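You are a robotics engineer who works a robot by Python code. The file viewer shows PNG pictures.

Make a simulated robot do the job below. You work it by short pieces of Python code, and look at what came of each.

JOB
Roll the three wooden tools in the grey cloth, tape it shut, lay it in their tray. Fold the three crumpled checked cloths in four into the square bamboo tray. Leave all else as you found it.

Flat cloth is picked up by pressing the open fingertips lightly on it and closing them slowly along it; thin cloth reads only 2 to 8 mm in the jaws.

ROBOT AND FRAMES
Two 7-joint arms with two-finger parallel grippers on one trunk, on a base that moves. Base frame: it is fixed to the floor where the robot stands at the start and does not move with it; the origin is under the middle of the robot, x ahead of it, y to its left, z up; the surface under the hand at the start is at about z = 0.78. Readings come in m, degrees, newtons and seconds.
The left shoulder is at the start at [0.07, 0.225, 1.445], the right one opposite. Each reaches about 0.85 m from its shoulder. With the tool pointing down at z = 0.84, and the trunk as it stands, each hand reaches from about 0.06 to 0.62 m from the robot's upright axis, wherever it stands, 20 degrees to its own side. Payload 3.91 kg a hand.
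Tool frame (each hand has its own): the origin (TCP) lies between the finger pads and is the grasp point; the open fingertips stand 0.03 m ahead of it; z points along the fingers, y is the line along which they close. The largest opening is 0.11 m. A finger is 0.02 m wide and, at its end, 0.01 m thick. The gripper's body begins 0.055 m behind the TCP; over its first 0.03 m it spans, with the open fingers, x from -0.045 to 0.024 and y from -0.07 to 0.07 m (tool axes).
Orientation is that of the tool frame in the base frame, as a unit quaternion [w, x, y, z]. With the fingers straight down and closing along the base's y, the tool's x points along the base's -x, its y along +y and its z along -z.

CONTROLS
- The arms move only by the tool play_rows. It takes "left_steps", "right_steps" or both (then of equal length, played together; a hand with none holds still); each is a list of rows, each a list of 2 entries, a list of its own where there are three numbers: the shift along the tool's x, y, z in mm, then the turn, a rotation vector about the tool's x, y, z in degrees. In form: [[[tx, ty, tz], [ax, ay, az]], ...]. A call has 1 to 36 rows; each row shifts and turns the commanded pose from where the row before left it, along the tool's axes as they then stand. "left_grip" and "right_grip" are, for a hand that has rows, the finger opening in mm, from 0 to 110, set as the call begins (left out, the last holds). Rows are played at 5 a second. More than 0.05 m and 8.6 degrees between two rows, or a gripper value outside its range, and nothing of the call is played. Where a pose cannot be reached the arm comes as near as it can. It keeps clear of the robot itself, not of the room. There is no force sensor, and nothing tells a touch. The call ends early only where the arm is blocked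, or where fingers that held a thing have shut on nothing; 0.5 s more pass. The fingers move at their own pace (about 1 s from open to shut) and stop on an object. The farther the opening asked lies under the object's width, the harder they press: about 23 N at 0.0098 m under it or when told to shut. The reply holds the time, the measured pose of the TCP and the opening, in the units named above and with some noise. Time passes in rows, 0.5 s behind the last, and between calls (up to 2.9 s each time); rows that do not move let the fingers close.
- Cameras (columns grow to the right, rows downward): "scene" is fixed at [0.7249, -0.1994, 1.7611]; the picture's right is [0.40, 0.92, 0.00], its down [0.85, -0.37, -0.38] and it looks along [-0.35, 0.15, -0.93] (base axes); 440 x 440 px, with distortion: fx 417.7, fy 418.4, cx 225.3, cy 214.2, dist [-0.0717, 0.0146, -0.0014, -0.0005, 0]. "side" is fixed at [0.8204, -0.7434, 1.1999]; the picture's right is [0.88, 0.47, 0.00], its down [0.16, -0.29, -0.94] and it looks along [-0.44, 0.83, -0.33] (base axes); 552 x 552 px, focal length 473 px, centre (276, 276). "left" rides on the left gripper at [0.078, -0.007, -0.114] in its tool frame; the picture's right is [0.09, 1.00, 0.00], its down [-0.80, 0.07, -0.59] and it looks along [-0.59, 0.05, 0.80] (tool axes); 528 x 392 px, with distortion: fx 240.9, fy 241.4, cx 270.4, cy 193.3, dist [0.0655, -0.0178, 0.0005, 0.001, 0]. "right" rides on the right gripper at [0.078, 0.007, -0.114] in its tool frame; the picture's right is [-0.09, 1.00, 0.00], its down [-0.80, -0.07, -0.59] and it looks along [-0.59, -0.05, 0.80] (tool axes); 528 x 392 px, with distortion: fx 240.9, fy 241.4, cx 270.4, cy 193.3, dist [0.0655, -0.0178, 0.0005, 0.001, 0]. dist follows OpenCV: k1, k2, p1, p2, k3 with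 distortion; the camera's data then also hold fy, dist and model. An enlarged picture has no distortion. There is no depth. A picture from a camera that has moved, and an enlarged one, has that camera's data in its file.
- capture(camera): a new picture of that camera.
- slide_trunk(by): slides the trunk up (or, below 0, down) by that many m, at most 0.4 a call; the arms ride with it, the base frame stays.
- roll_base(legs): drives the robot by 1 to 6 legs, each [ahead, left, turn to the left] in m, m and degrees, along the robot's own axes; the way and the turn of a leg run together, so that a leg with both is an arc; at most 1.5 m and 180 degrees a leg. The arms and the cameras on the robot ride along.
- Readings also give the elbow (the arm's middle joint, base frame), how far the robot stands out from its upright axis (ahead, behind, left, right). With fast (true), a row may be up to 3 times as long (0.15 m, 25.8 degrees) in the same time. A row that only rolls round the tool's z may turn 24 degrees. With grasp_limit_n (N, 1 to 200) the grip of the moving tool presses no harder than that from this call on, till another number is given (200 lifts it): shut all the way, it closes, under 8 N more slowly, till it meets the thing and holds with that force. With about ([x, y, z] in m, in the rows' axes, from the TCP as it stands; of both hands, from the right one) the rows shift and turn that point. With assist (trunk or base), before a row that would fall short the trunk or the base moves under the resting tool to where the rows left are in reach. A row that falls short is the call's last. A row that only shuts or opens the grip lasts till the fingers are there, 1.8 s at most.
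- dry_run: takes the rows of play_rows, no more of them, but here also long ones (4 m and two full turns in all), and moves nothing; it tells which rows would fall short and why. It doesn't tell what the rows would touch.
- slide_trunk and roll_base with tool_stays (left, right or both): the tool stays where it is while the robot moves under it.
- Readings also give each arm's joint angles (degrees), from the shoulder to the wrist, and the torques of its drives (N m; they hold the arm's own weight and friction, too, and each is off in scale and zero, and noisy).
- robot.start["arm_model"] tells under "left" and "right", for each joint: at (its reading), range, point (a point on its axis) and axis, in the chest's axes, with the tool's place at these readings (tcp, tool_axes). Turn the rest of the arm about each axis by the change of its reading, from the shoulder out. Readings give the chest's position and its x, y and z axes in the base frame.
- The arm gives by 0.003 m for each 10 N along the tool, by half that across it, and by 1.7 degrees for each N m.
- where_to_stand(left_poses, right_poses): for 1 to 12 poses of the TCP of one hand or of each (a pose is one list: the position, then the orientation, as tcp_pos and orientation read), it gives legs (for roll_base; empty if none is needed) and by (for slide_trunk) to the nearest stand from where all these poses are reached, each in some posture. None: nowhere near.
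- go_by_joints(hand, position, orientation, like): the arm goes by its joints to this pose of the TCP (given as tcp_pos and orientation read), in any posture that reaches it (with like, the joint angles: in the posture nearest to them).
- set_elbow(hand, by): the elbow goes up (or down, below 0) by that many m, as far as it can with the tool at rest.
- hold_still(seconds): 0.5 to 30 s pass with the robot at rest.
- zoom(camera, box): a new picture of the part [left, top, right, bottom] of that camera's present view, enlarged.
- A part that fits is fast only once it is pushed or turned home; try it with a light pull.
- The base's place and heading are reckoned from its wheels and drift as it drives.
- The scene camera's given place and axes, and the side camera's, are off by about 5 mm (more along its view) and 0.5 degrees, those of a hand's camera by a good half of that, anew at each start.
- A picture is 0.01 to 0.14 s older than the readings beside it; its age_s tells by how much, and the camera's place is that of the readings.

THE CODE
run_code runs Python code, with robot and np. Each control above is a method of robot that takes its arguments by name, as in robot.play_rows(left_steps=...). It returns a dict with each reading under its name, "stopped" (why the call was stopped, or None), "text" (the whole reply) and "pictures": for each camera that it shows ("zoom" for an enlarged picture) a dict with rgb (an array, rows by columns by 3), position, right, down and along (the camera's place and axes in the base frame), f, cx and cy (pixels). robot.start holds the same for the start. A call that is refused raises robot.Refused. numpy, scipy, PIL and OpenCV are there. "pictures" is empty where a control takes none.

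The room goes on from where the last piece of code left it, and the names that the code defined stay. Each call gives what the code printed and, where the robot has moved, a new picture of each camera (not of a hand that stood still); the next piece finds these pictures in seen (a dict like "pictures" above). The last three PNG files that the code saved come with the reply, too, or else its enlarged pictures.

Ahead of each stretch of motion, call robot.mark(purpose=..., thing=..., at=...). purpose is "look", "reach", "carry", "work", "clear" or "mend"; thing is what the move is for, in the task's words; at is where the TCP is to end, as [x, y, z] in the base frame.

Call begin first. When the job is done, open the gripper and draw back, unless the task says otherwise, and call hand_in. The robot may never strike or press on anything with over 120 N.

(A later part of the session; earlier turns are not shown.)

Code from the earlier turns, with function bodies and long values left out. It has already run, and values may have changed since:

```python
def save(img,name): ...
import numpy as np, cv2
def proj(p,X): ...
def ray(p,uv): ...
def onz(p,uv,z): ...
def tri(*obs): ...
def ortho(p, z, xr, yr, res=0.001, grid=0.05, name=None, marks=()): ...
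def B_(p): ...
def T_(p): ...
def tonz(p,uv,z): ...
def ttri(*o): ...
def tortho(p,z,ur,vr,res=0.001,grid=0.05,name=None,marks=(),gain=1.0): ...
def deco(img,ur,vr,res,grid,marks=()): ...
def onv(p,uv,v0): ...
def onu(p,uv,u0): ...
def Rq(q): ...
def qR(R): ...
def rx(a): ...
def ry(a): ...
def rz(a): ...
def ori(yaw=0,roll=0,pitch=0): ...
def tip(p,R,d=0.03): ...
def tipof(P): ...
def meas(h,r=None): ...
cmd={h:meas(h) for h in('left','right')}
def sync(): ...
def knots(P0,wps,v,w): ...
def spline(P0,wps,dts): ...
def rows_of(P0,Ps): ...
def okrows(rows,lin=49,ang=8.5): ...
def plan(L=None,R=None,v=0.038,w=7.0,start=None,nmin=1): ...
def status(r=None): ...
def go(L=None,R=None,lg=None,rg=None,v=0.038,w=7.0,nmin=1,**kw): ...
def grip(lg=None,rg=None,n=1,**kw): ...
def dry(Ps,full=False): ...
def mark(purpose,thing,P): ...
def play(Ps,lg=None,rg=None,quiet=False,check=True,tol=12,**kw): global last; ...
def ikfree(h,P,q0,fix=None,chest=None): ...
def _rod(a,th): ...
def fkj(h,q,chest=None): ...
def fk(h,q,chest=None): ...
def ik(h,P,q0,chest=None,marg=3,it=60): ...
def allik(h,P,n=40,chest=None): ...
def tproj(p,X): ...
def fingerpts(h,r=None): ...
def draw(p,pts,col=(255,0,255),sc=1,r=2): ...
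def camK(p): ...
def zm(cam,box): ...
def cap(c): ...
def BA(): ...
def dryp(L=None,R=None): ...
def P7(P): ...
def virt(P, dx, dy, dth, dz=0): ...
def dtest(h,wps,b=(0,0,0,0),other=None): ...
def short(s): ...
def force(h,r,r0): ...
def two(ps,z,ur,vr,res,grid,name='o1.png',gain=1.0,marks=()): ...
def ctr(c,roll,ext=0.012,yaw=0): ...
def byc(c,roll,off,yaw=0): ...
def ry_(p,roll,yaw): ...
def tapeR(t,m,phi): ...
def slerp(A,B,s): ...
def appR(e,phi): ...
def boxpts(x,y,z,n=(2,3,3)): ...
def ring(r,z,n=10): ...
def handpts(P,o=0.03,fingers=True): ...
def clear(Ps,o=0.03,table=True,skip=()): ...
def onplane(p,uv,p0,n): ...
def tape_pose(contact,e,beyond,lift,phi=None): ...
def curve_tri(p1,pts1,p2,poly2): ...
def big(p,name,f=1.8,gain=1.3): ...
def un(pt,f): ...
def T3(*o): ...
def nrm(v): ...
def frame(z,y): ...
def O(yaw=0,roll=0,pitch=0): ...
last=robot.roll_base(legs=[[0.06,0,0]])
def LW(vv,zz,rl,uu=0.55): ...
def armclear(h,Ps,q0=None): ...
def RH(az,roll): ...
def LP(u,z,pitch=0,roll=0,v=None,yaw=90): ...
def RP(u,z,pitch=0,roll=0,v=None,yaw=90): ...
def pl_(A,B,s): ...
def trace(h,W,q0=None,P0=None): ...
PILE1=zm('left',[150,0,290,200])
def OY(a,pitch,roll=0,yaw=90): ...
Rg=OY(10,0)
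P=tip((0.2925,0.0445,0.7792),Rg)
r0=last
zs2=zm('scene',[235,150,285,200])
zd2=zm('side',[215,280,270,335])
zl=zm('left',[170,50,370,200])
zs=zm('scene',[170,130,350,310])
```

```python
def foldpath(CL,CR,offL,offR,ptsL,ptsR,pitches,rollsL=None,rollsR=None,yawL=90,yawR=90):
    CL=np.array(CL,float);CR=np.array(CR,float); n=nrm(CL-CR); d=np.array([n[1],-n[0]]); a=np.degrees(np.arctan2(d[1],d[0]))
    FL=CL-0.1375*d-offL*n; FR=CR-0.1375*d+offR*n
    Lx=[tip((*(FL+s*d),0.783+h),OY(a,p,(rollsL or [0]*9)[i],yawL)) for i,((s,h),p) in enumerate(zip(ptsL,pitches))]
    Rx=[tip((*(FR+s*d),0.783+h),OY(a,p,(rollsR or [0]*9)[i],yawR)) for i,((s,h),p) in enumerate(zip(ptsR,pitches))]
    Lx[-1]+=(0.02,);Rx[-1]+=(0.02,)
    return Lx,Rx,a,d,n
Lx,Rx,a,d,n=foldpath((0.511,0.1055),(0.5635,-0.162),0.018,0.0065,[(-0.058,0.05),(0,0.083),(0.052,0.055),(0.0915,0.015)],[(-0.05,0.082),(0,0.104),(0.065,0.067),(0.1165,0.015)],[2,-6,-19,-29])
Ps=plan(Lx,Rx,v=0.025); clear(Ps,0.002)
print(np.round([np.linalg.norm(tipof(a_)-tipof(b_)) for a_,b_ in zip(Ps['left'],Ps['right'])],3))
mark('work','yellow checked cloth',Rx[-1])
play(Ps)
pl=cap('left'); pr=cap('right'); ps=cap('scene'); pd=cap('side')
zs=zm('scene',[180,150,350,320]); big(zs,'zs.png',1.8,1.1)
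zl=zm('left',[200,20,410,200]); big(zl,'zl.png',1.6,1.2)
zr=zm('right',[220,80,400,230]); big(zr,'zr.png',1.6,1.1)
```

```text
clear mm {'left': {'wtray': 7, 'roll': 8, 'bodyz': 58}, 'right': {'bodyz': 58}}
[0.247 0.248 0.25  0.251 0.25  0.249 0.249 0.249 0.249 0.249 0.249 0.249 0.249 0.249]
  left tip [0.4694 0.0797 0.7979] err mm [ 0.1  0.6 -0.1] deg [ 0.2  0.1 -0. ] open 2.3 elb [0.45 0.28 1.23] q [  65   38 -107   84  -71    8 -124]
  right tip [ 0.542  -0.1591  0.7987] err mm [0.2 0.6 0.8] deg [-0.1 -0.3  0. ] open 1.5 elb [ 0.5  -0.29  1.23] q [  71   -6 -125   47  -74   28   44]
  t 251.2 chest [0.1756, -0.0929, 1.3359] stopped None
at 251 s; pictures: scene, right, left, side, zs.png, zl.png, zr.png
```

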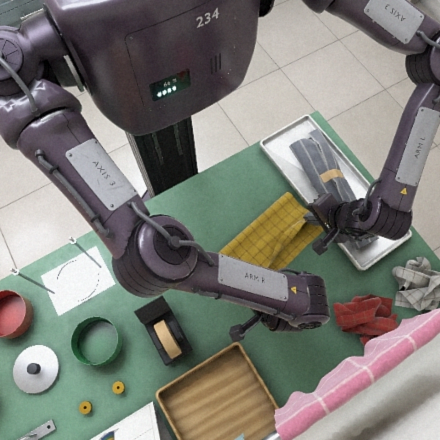

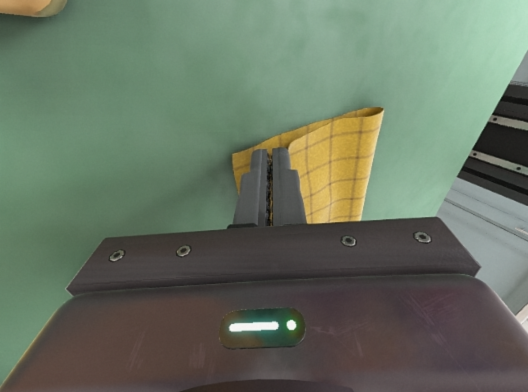

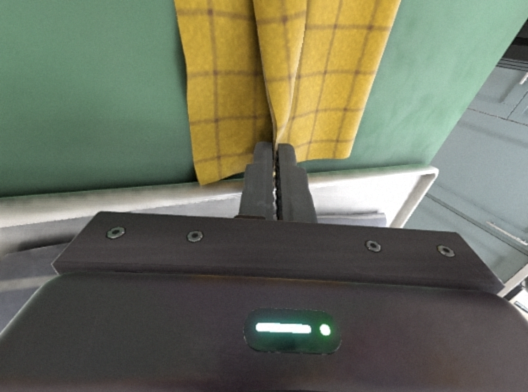

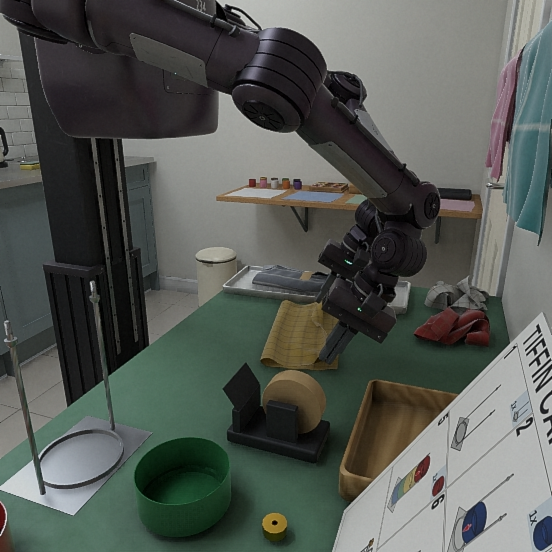

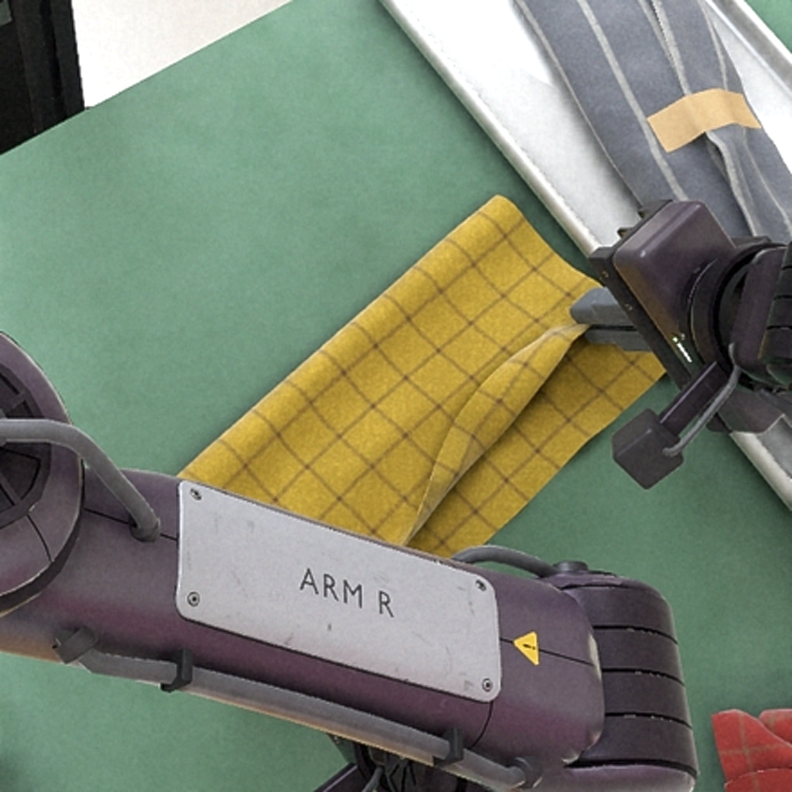

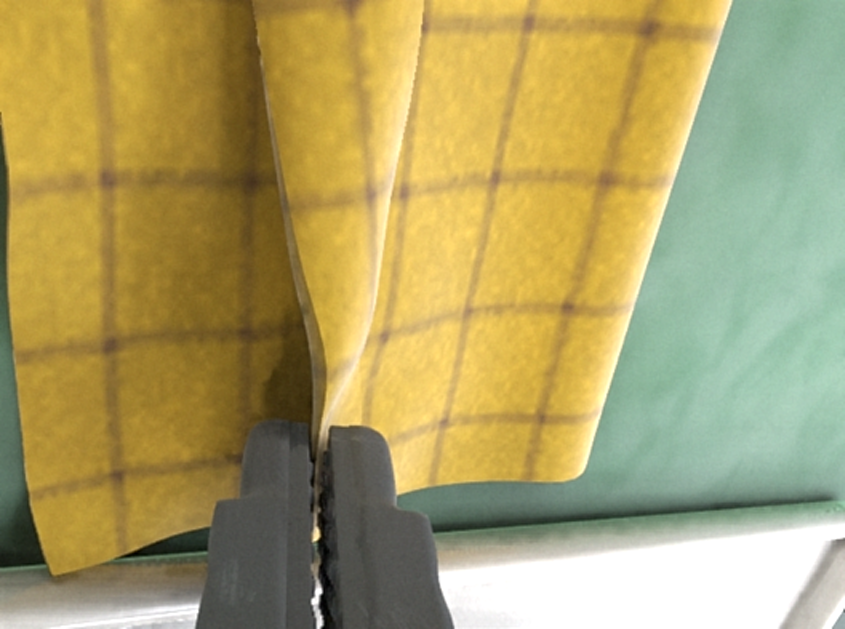

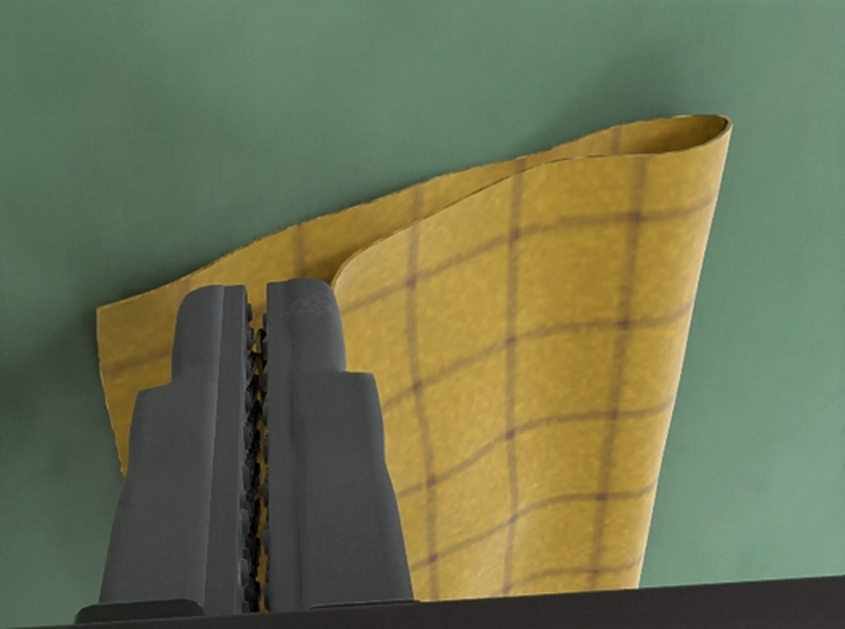

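```python
d3=np.r_[d,0]; n3=np.r_[n,0]; Z=np.array([0,0,1.])
tl=tipof(cmd['left']); tr=tipof(cmd['right'])
Lx=[tip(tl+0.022*d3+0.001*Z-0.002*n3,OY(a,-26))+(0.012,),tip(tl+0.048*d3+0.012*Z-0.008*n3,OY(a,-18))+(0.015,),tip(tl+0.07*d3+0.07*Z-0.01*n3,OY(a,-5))]
Rx=[tip(tr+0.012*d3+0.004*Z,OY(a,-26))+(0.012,),tip(tr+0.028*d3+0.022*Z,OY(a,-18))+(0.015,),tip(tr+0.04*d3+0.08*Z,OY(a,-5))]
Ps=plan(Lx,Rx,v=0.03); clear(Ps,0.02)
mark('clear','yellow checked cloth',Rx[-1])
grip(lg=20,rg=20,quiet=True)
play(Ps)
pl=cap('left'); pr=cap('right'); ps=cap('scene'); pd=cap('side')
zs=zm('scene',[180,150,350,320]); big(zs,'zs.png',1.8,1.1)
two([pl,pr],0.785,(0.34,0.60),(-0.22,0.12),0.0006,0.02,'o1.png')
```

```text
clear mm {'left': {'wtray': 3, 'roll': 9, 'bodyz': 60}, 'right': {'towels': 33, 'bodyz': 61}}
  left tip [0.539  0.0824 0.8673] err mm [-0.9 -0.3 -0.7] deg [ 0.   0.1 -0. ] open 20.1 elb [0.43 0.32 1.27] q [  74   48 -104  104  -69  -12 -114]
  right tip [ 0.5799 -0.1523  0.8792] err mm [-1.1 -0.4  1.2] deg [ 0.  -0.2 -0. ] open 19.8 elb [ 0.52 -0.39  1.3 ] q [  85   13 -114   87  -66    0   63]
  t 254.9 chest [0.1754, -0.0933, 1.337] stopped None
at 255 s; pictures: scene, right, left, side, zs.png, o1.png
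```

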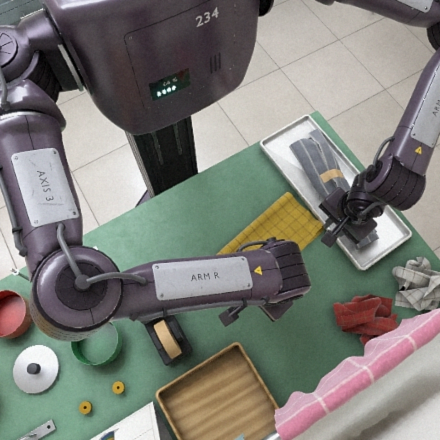

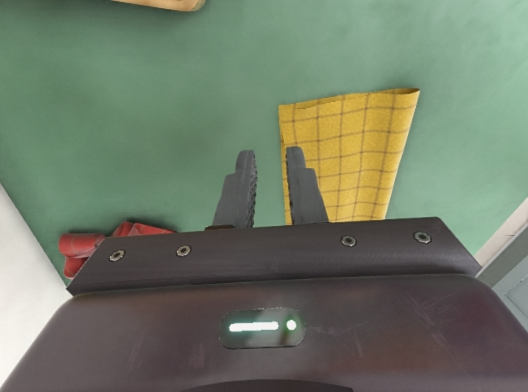

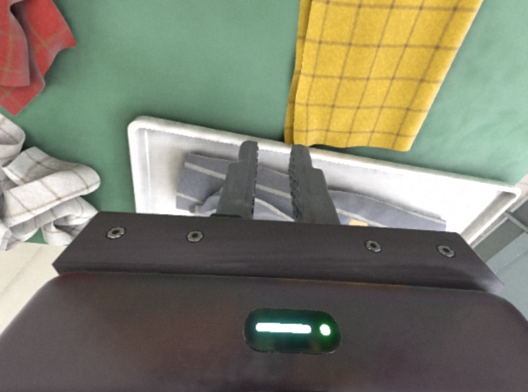

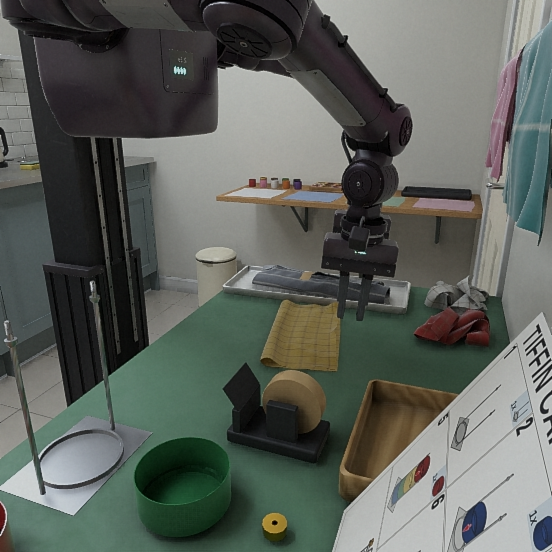

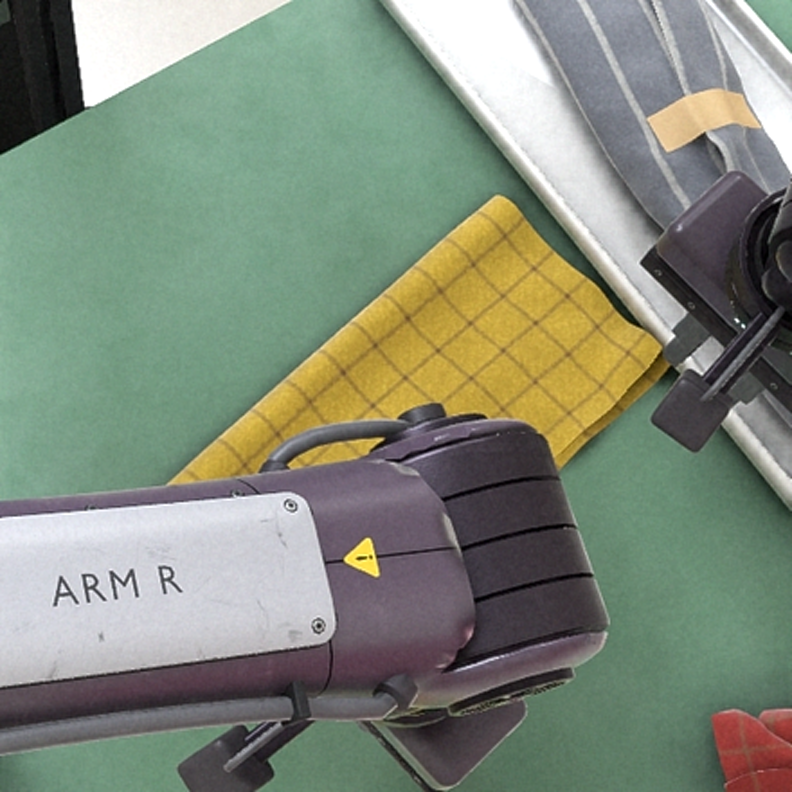

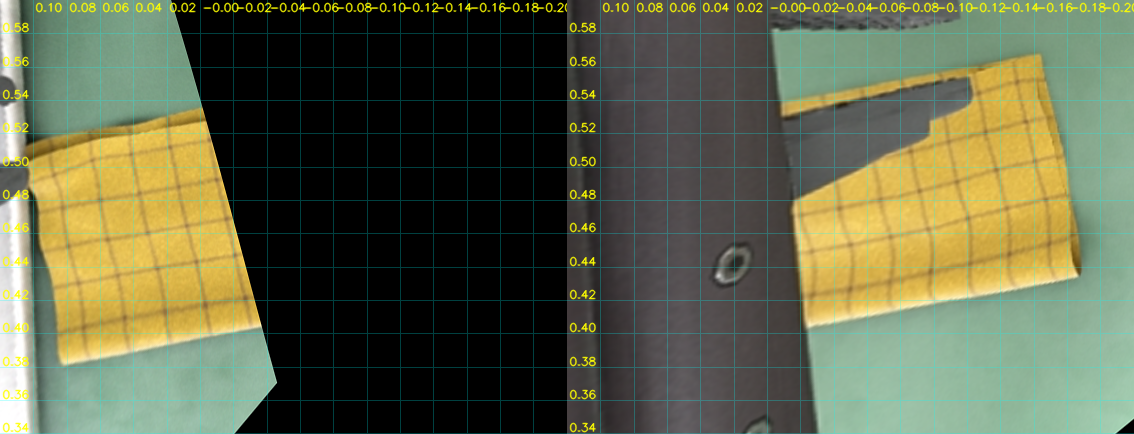

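```python
RS=zm('scene',[325,275,405,355]); big(RS,'zs.png',2,1.3)
RD=zm('side',[408,290,498,360]); big(RD,'zd.png',1.8,2.0)
two([PILE1,RS],0.79,(0.66,0.85),(-0.02,0.18),0.0003,0.02,'o1.png',gain=1.3)
```

```text
at 255 s; pictures: zs.png, zd.png, o1.png
```

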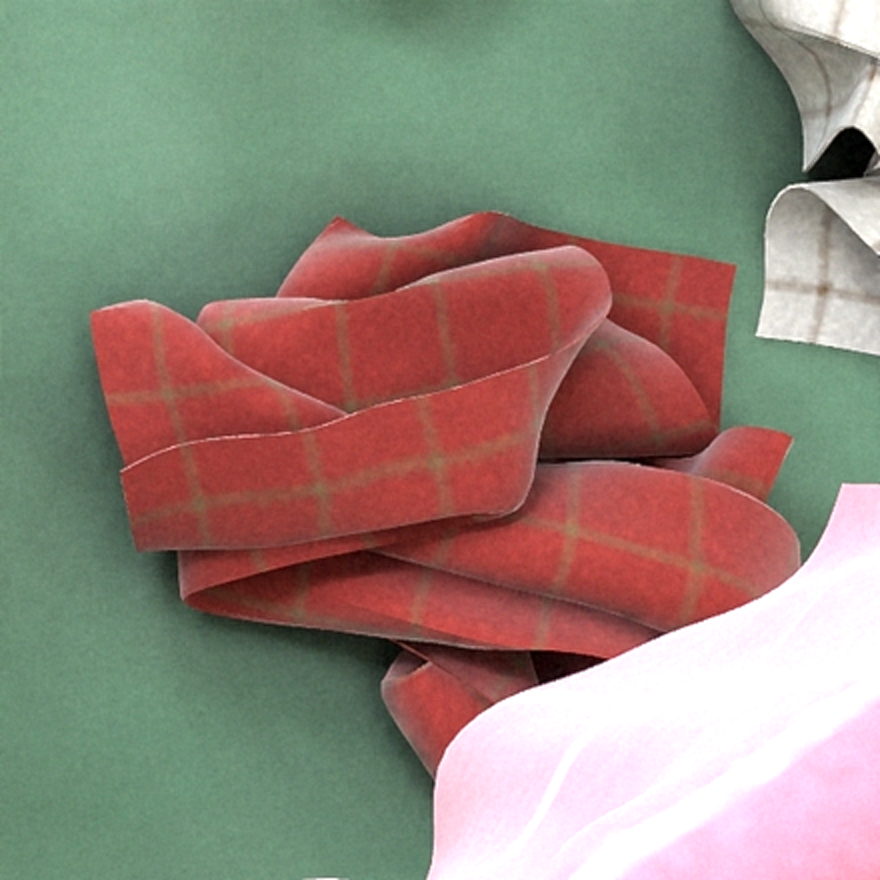

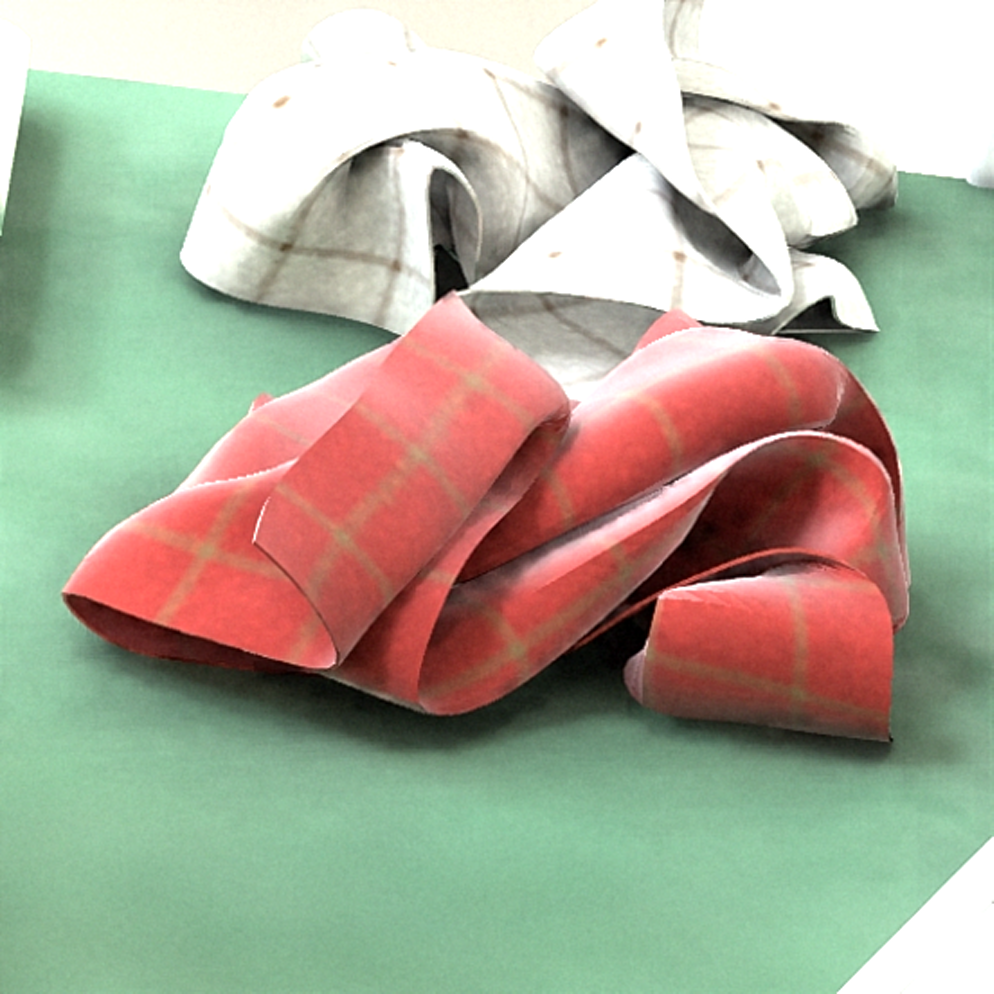

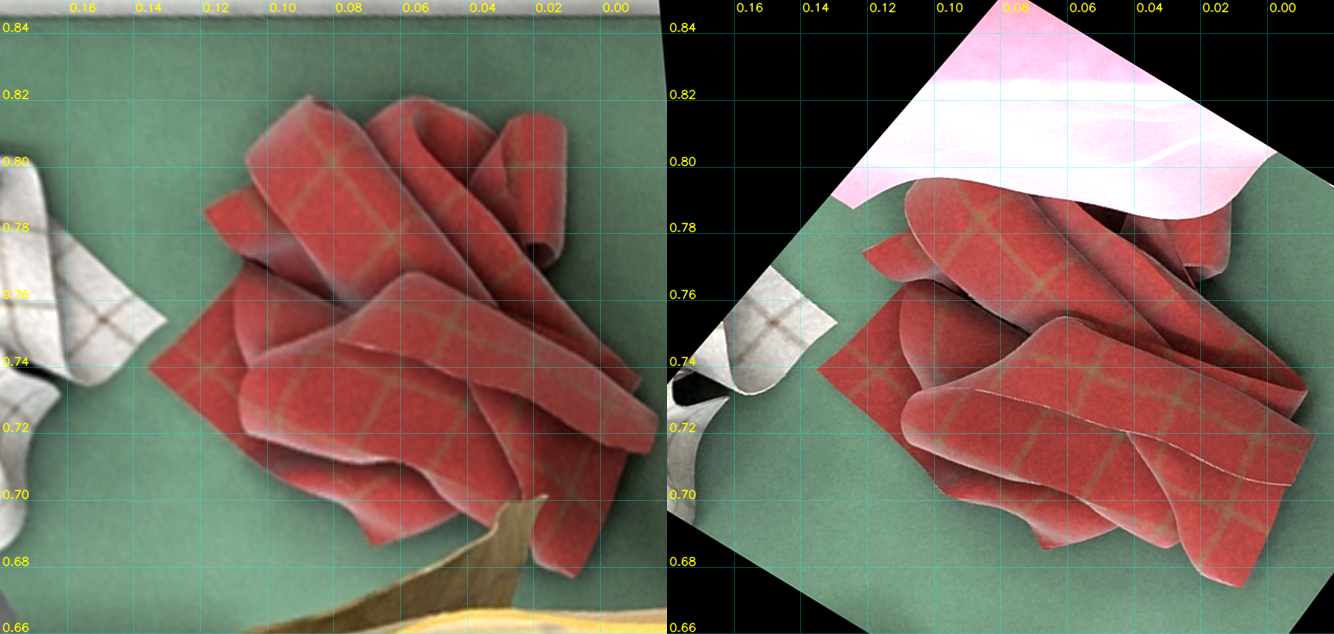

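```python
RF={}
for k,a_,b_ in [('corner',(122,470),(253,542)),('fold',(138,550),(335,668)),('g11',(199,505),(343,540)),('g12',(320,492),(418,453)),('g13',(437,462),(470,380)),('e1',(188,443),(272,492)),('e2',(305,430),(355,403)),('e3',(422,393),(408,335)),('under_end',(91,314),(62,595)),('under_g',(166,396),(207,551)),('other',(793,436),(675,308))]:
    RF[k],e=T3((RS,a_,2),(RD,b_,1.8)); print(k,RF[k],e)
e1=nrm(RF['e2']-RF['corner']); e2=nrm((RF['g11']-RF['e1'])); print(e1,e2,np.cross(e1,e2),np.linalg.norm(RF['g12']-RF['g11']))
```

```text
corner [ 0.7041 -0.0145  0.8164] [0.0, 0.0]
fold [ 0.7195 -0.0157  0.7964] [0.1, 0.1]
g11 [ 0.7183 -0.0045  0.8146] [0.1, 0.1]
g12 [0.7288 0.0159 0.8234] [0.3, 0.3]
g13 [0.7362 0.0388 0.8284] [0.4, 0.4]
e1 [ 0.7065 -0.0002  0.8196] [0.4, 0.4]
e2 [0.7173 0.019  0.8296] [0.2, 0.2]
e3 [0.7243 0.0432 0.8334] [0.6, 0.6]
under_end [0.674  0.0075 0.7911] [0.2, 0.2]
under_g [0.6968 0.0067 0.8038] [0.0, 0.0]
other [0.7714 0.1096 0.8185] [0.3, 0.3]
[0.3447 0.8738 0.3431] [ 0.8747 -0.3162 -0.3674] [-0.2125  0.4267 -0.8733] 0.024588607206344898
at 255 s; pictures: none, as the robot has not moved
```

```python
Rc=OY(a,0,0,0)
Pc=np.array((0.4733,-0.042,0.0))
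Rx=[tip((0.525,-0.10,0.875),OY(a,0,0,45)),tip(Pc+(0,0,0.825),Rc)]
Lx=[tip((0.60,0.13,0.90),OY(0,10))]
Ps=plan(Lx,Rx,w=8); clear(Ps,0.04); armclear('right',Ps['right'])
# check the later carry
carry=[tip(Pc+(0,0,0.781),Rc),tip(Pc+(0,0,0.95),Rc),tip((0.70,-0.15,0.95),O(0,-5,15)),tip((0.735,-0.22,0.925),O(0,-5,15)),tip((0.735,-0.30,0.87),O(0,-8,12)),tip((0.735,-0.385,0.80),O(0,-15,8))]
print(dtest('right',Rx+carry,other=Lx*(len(Rx)+len(carry))))
clear(plan(R=Rx+carry),0.0); trace('right',Rx+carry)
mark('reach','yellow checked cloth',carry[0])
play(Ps,rg=42)
pr=cap('right'); pl=cap('left'); ps=cap('scene')
two([pr,ps],0.785,(0.36,0.60),(-0.20,0.12),0.0005,0.02,'o1.png',marks=[Pc[:2]])
```

```text
clear mm {'left': {'bodyz': 167}, 'right': {'bodyz': 130}}
right forearm clear mm {} q end [  63.   -1. -104.   83.  -73.  -25.  162.] 0.1
right hand would fall short: row 4, 5 (row 4: joint 5, 7 at its end (1 is at the shoulder); sho
clear mm {'right': {'disproll': 34, 'btrayR': 32, 'towels': 0, 'poster2': 18, 'poster3': 20, 'poster4': 20, 'poster5': 29, 'bodyz': 80}}
   [ 0.525 -0.1    0.875] [  76.    9. -107.   93.  -71.  -14.  117.] 0.0 elb [ 0.52 -0.37  1.26]
   [ 0.473 -0.042  0.825] [  63.   -1. -104.   83.  -73.  -25.  162.] 0.0 elb [ 0.49 -0.32  1.2 ]
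   [ 0.473 -0.042  0.781] [  60.   -2. -108.   76.  -66.  -26.  157.] 0.1 elb [ 0.48 -0.31  1.18]
   [ 0.473 -0.042  0.95 ] [ 78.   3. -97.  97. -81. -11. 169.] 21.8 elb [ 0.52 -0.34  1.27]
   [ 0.7  -0.15  0.95] [  85.   11. -103.   78.  -74.  -18.  157.] 0.0 elb [ 0.52 -0.38  1.31]
   [ 0.735 -0.22   0.925] [  84.   19. -106.   76.  -67.  -16.  146.] 0.0 elb [ 0.51 -0.42  1.3 ]
   [ 0.735 -0.3    0.87 ] [  80.   24. -110.   71.  -62.  -15.  137.] 0.0 elb [ 0.5  -0.45  1.28]
   [ 0.735 -0.385  0.8  ] [  74.   21. -117.   54.  -57.  -11.  127.] 0.0 elb [ 0.5  -0.44  1.25]
  left tip [0.5994 0.1292 0.8994] err mm [-0.4 -0.8 -0.5] deg [-0.   0.6  0.2] open 20.1 elb [0.4  0.35 1.3 ] q [  78   58 -104  109  -62  -21 -132]
  right tip [ 0.473  -0.0428  0.8262] err mm [-0.3 -0.8  1.2] deg [ 0.  -0.1 -0.1] open 41.8 elb [ 0.49 -0.32  1.2 ] q [  64    0 -105   85  -73  -25  164]
  t 258.2 chest [0.1746, -0.0926, 1.3363] stopped None
at 258 s; pictures: scene, right, left, side, o1.png
```

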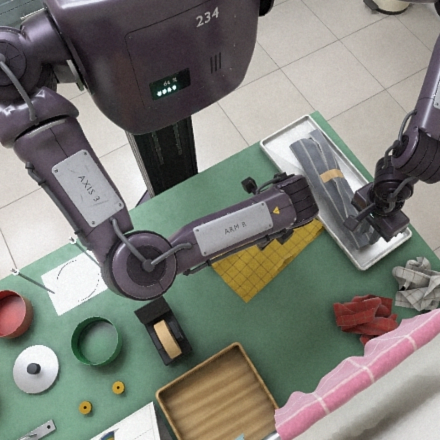

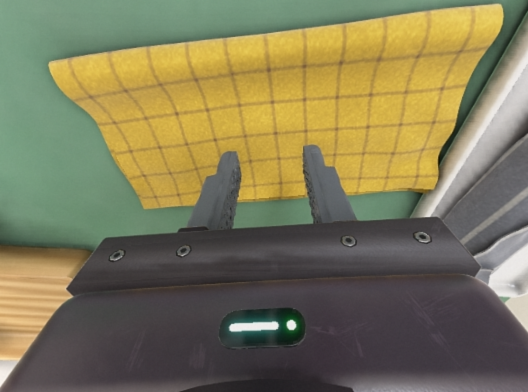

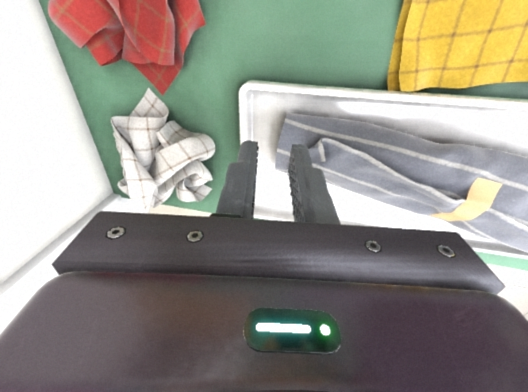

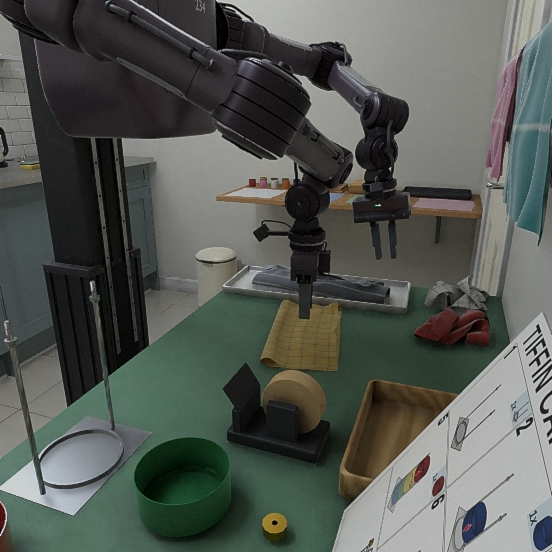

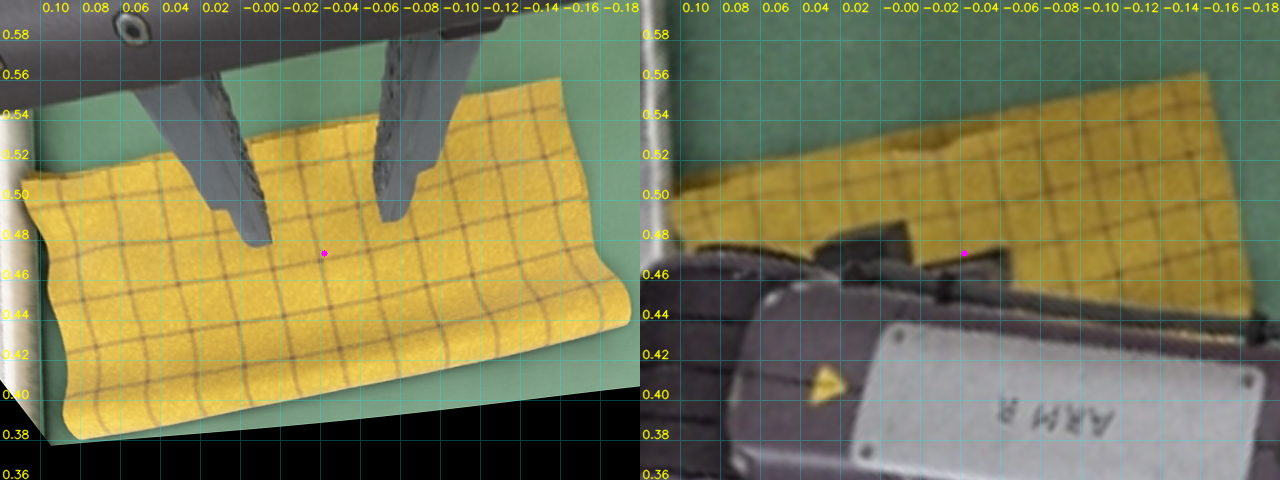

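```python
Pc=np.array((0.476,-0.0395,0.0))
r0=last
go(R=[tip(Pc+(0,0,0.797),Rc),tip(Pc+(0,0,0.7808),Rc)+(0.008,)],v=0.018,quiet=True)
print(force('right',last,r0), tipof(meas('right')))
grip(rg=0,grasp_limit_n=15)
pr=cap('right'); pl=cap('left'); ps=cap('scene'); pd=cap('side')
big(pr,'r.png',1.8,1.0)
zd=zm('side',[250,280,360,390]); big(zd,'zd.png',1.5,1.6)
zl=zm('left',[370,0,528,120]); big(zl,'zl.png',1.4,1.0)
```

```text
[0.5 0.5 0.2] [ 0.4753 -0.0398  0.782 ]
  left tip [0.5994 0.1293 0.8994] err mm [-0.3 -0.7 -0.5] deg [-0.   0.6  0.2] open 20.1 elb [0.4  0.35 1.3 ] q [  78   58 -104  109  -62  -21 -132]
  right tip [ 0.4755 -0.04    0.782 ] err mm [-0.4 -0.5  1.2] deg [-0.   0.1 -0. ] open 1.9 elb [ 0.48 -0.31  1.18] q [  60   -2 -108   76  -67  -26  157]
  t 261.8 chest [0.1745, -0.0923, 1.3363] stopped None
at 262 s; pictures: scene, right, side, r.png, zd.png, zl.png
```

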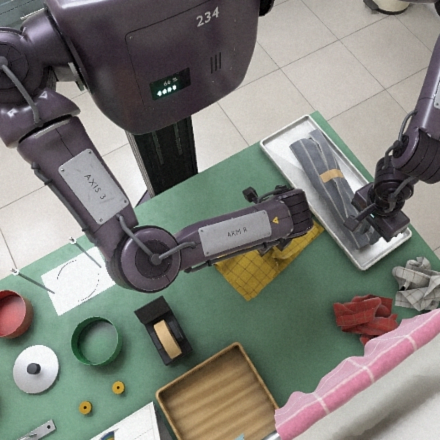

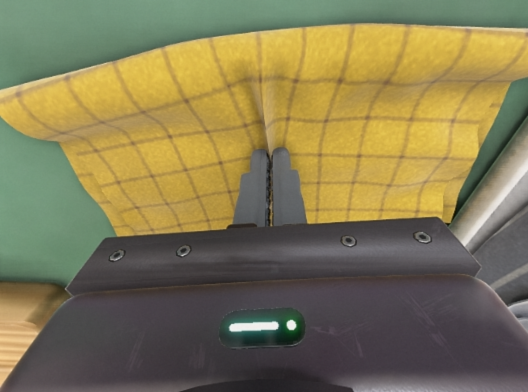

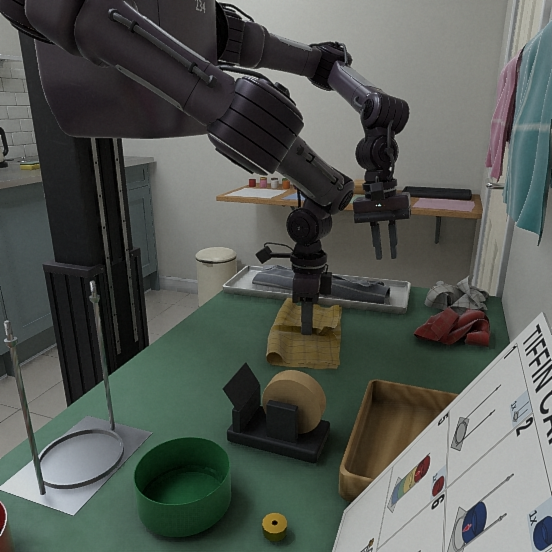

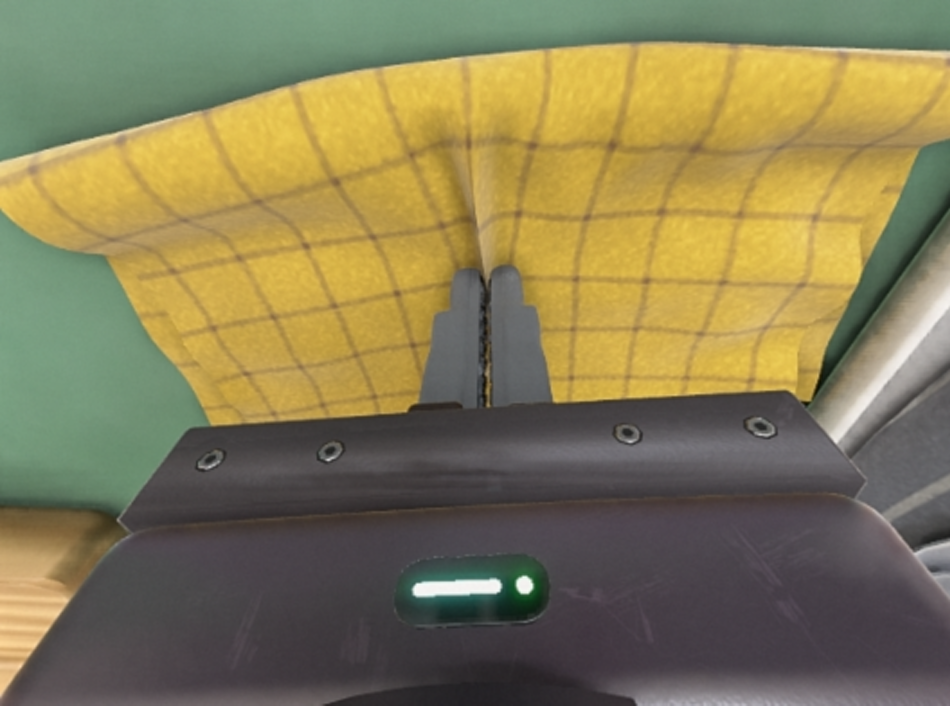

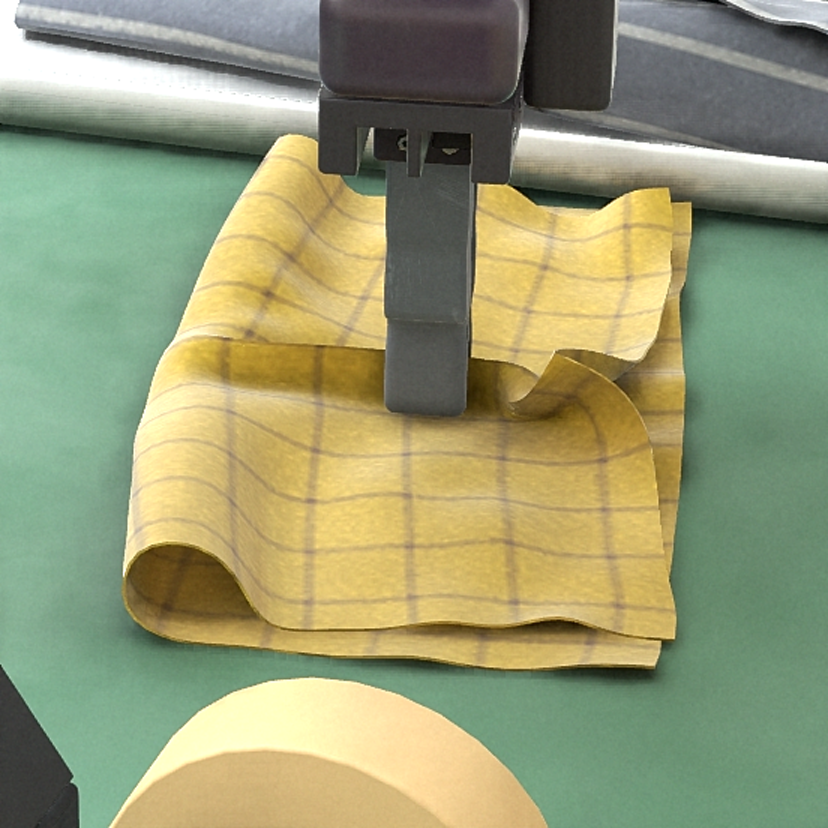

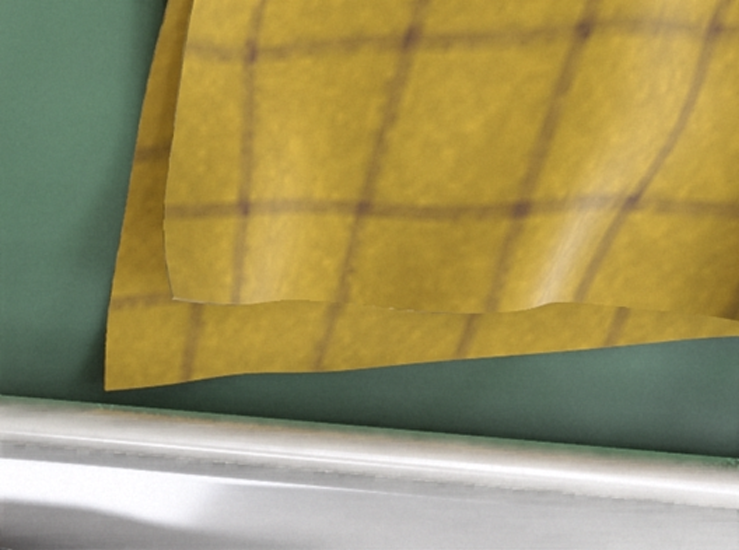

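```python
mark('mend','yellow checked cloth',cmd['right'])
grip(rg=42)
pr=cap('right'); big(pr,'r.png',1.8,1.0)
zd=zm('side',[250,280,360,390]); big(zd,'zd.png',1.5,1.6)
zl=zm('left',[370,0,528,120]); big(zl,'zl.png',1.4,1.0)
```

```text
left tip [0.5993 0.1291 0.8994] err mm [-0.4 -0.9 -0.5] deg [0.  0.6 0. ] open 20.1 elb [0.4  0.35 1.3 ] q [  78   58 -104  109  -62  -21 -132]
  right tip [ 0.4759 -0.0402  0.782 ] err mm [ 0.1 -0.7  1.2] deg [-0.   0.2 -0. ] open 41.4 elb [ 0.48 -0.31  1.18] q [  60   -2 -108   76  -67  -26  157]
  t 262.6 chest [0.1744, -0.0925, 1.3363] stopped None
at 263 s; pictures: scene, right, side, r.png, zd.png, zl.png
```

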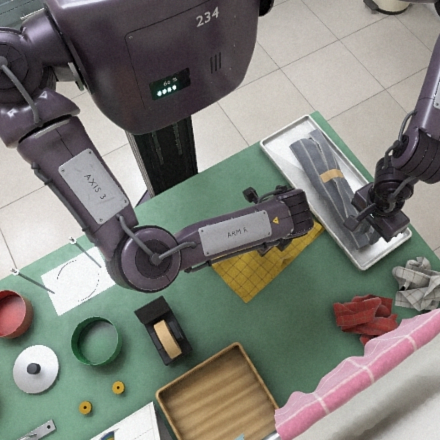

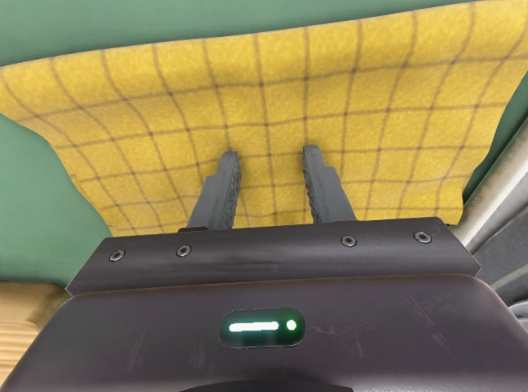

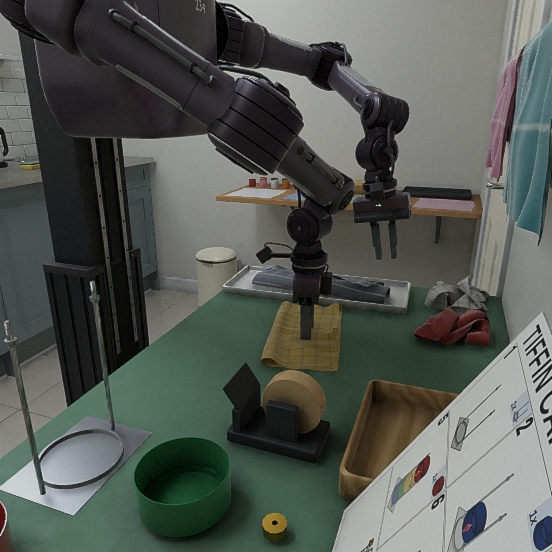

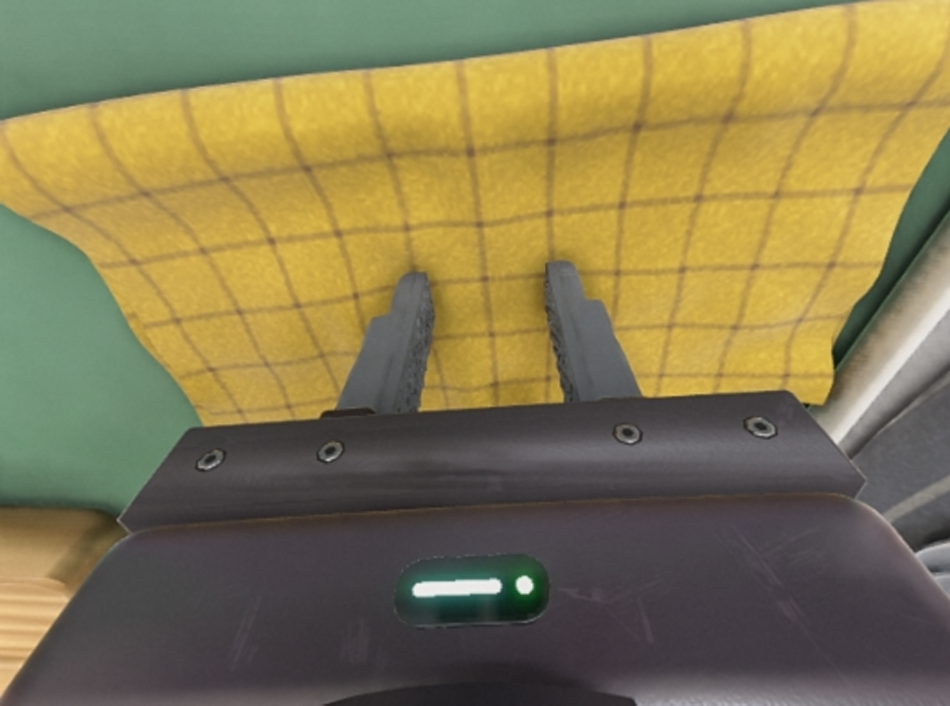

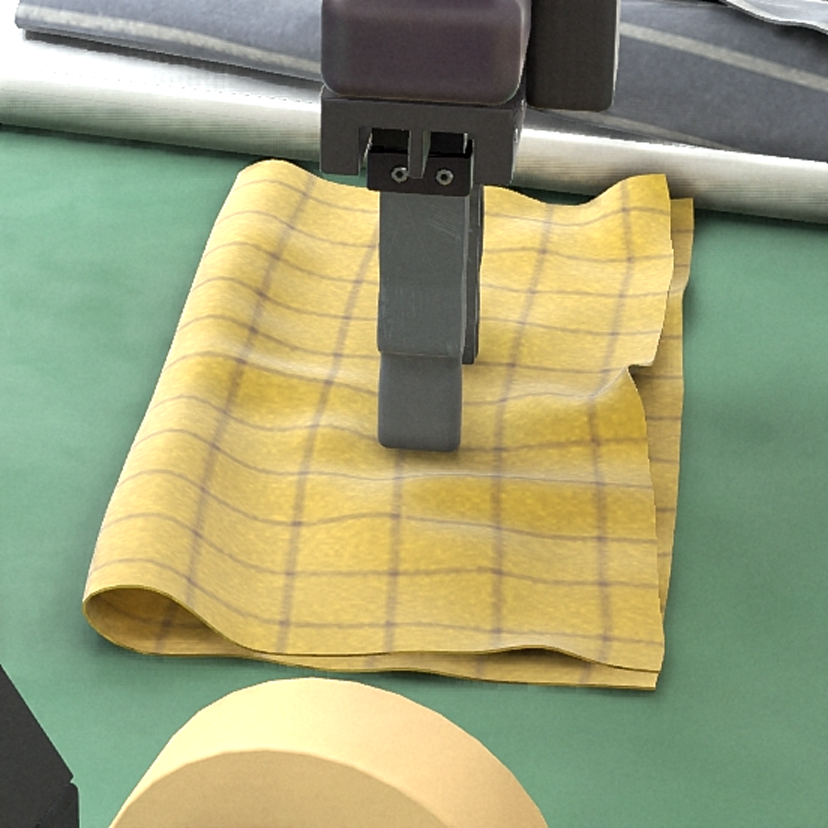

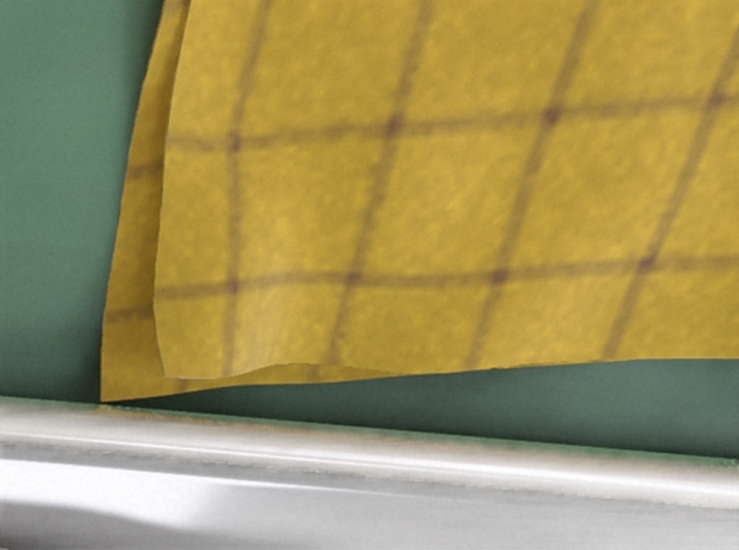

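```python
r0=last
go(R=[tip(Pc+(0,0,0.7775),Rc)],v=0.008,quiet=True)
print(force('right',last,r0), tipof(meas('right')))
grip(rg=0,grasp_limit_n=15)
print(force('right',last,r0))
pr=cap('right'); big(pr,'r.png',1.8,1.0)
zd=zm('side',[250,280,360,390]); big(zd,'zd.png',1.5,1.6)
zl=zm('left',[370,0,528,120]); big(zl,'zl.png',1.4,1.0)
```

```text
[ 0.4 -3.2  9.8] [ 0.4759 -0.0399  0.7818]
  left tip [0.5992 0.1291 0.8995] err mm [-0.5 -0.9 -0.4] deg [0.  0.6 0. ] open 20.1 elb [0.4  0.35 1.3 ] q [  78   58 -104  109  -62  -21 -132]
  right tip [ 0.4754 -0.0383  0.7819] err mm [-0.6  1.   4.4] deg [ 0.3 -0.1 -0. ] open 1.9 elb [ 0.48 -0.31  1.18] q [  60   -3 -108   77  -66  -25  158]
  t 266.2 chest [0.1741, -0.0925, 1.3362] stopped None
[0.9 0.8 6.9]
at 266 s; pictures: scene, right, side, r.png, zd.png, zl.png
```

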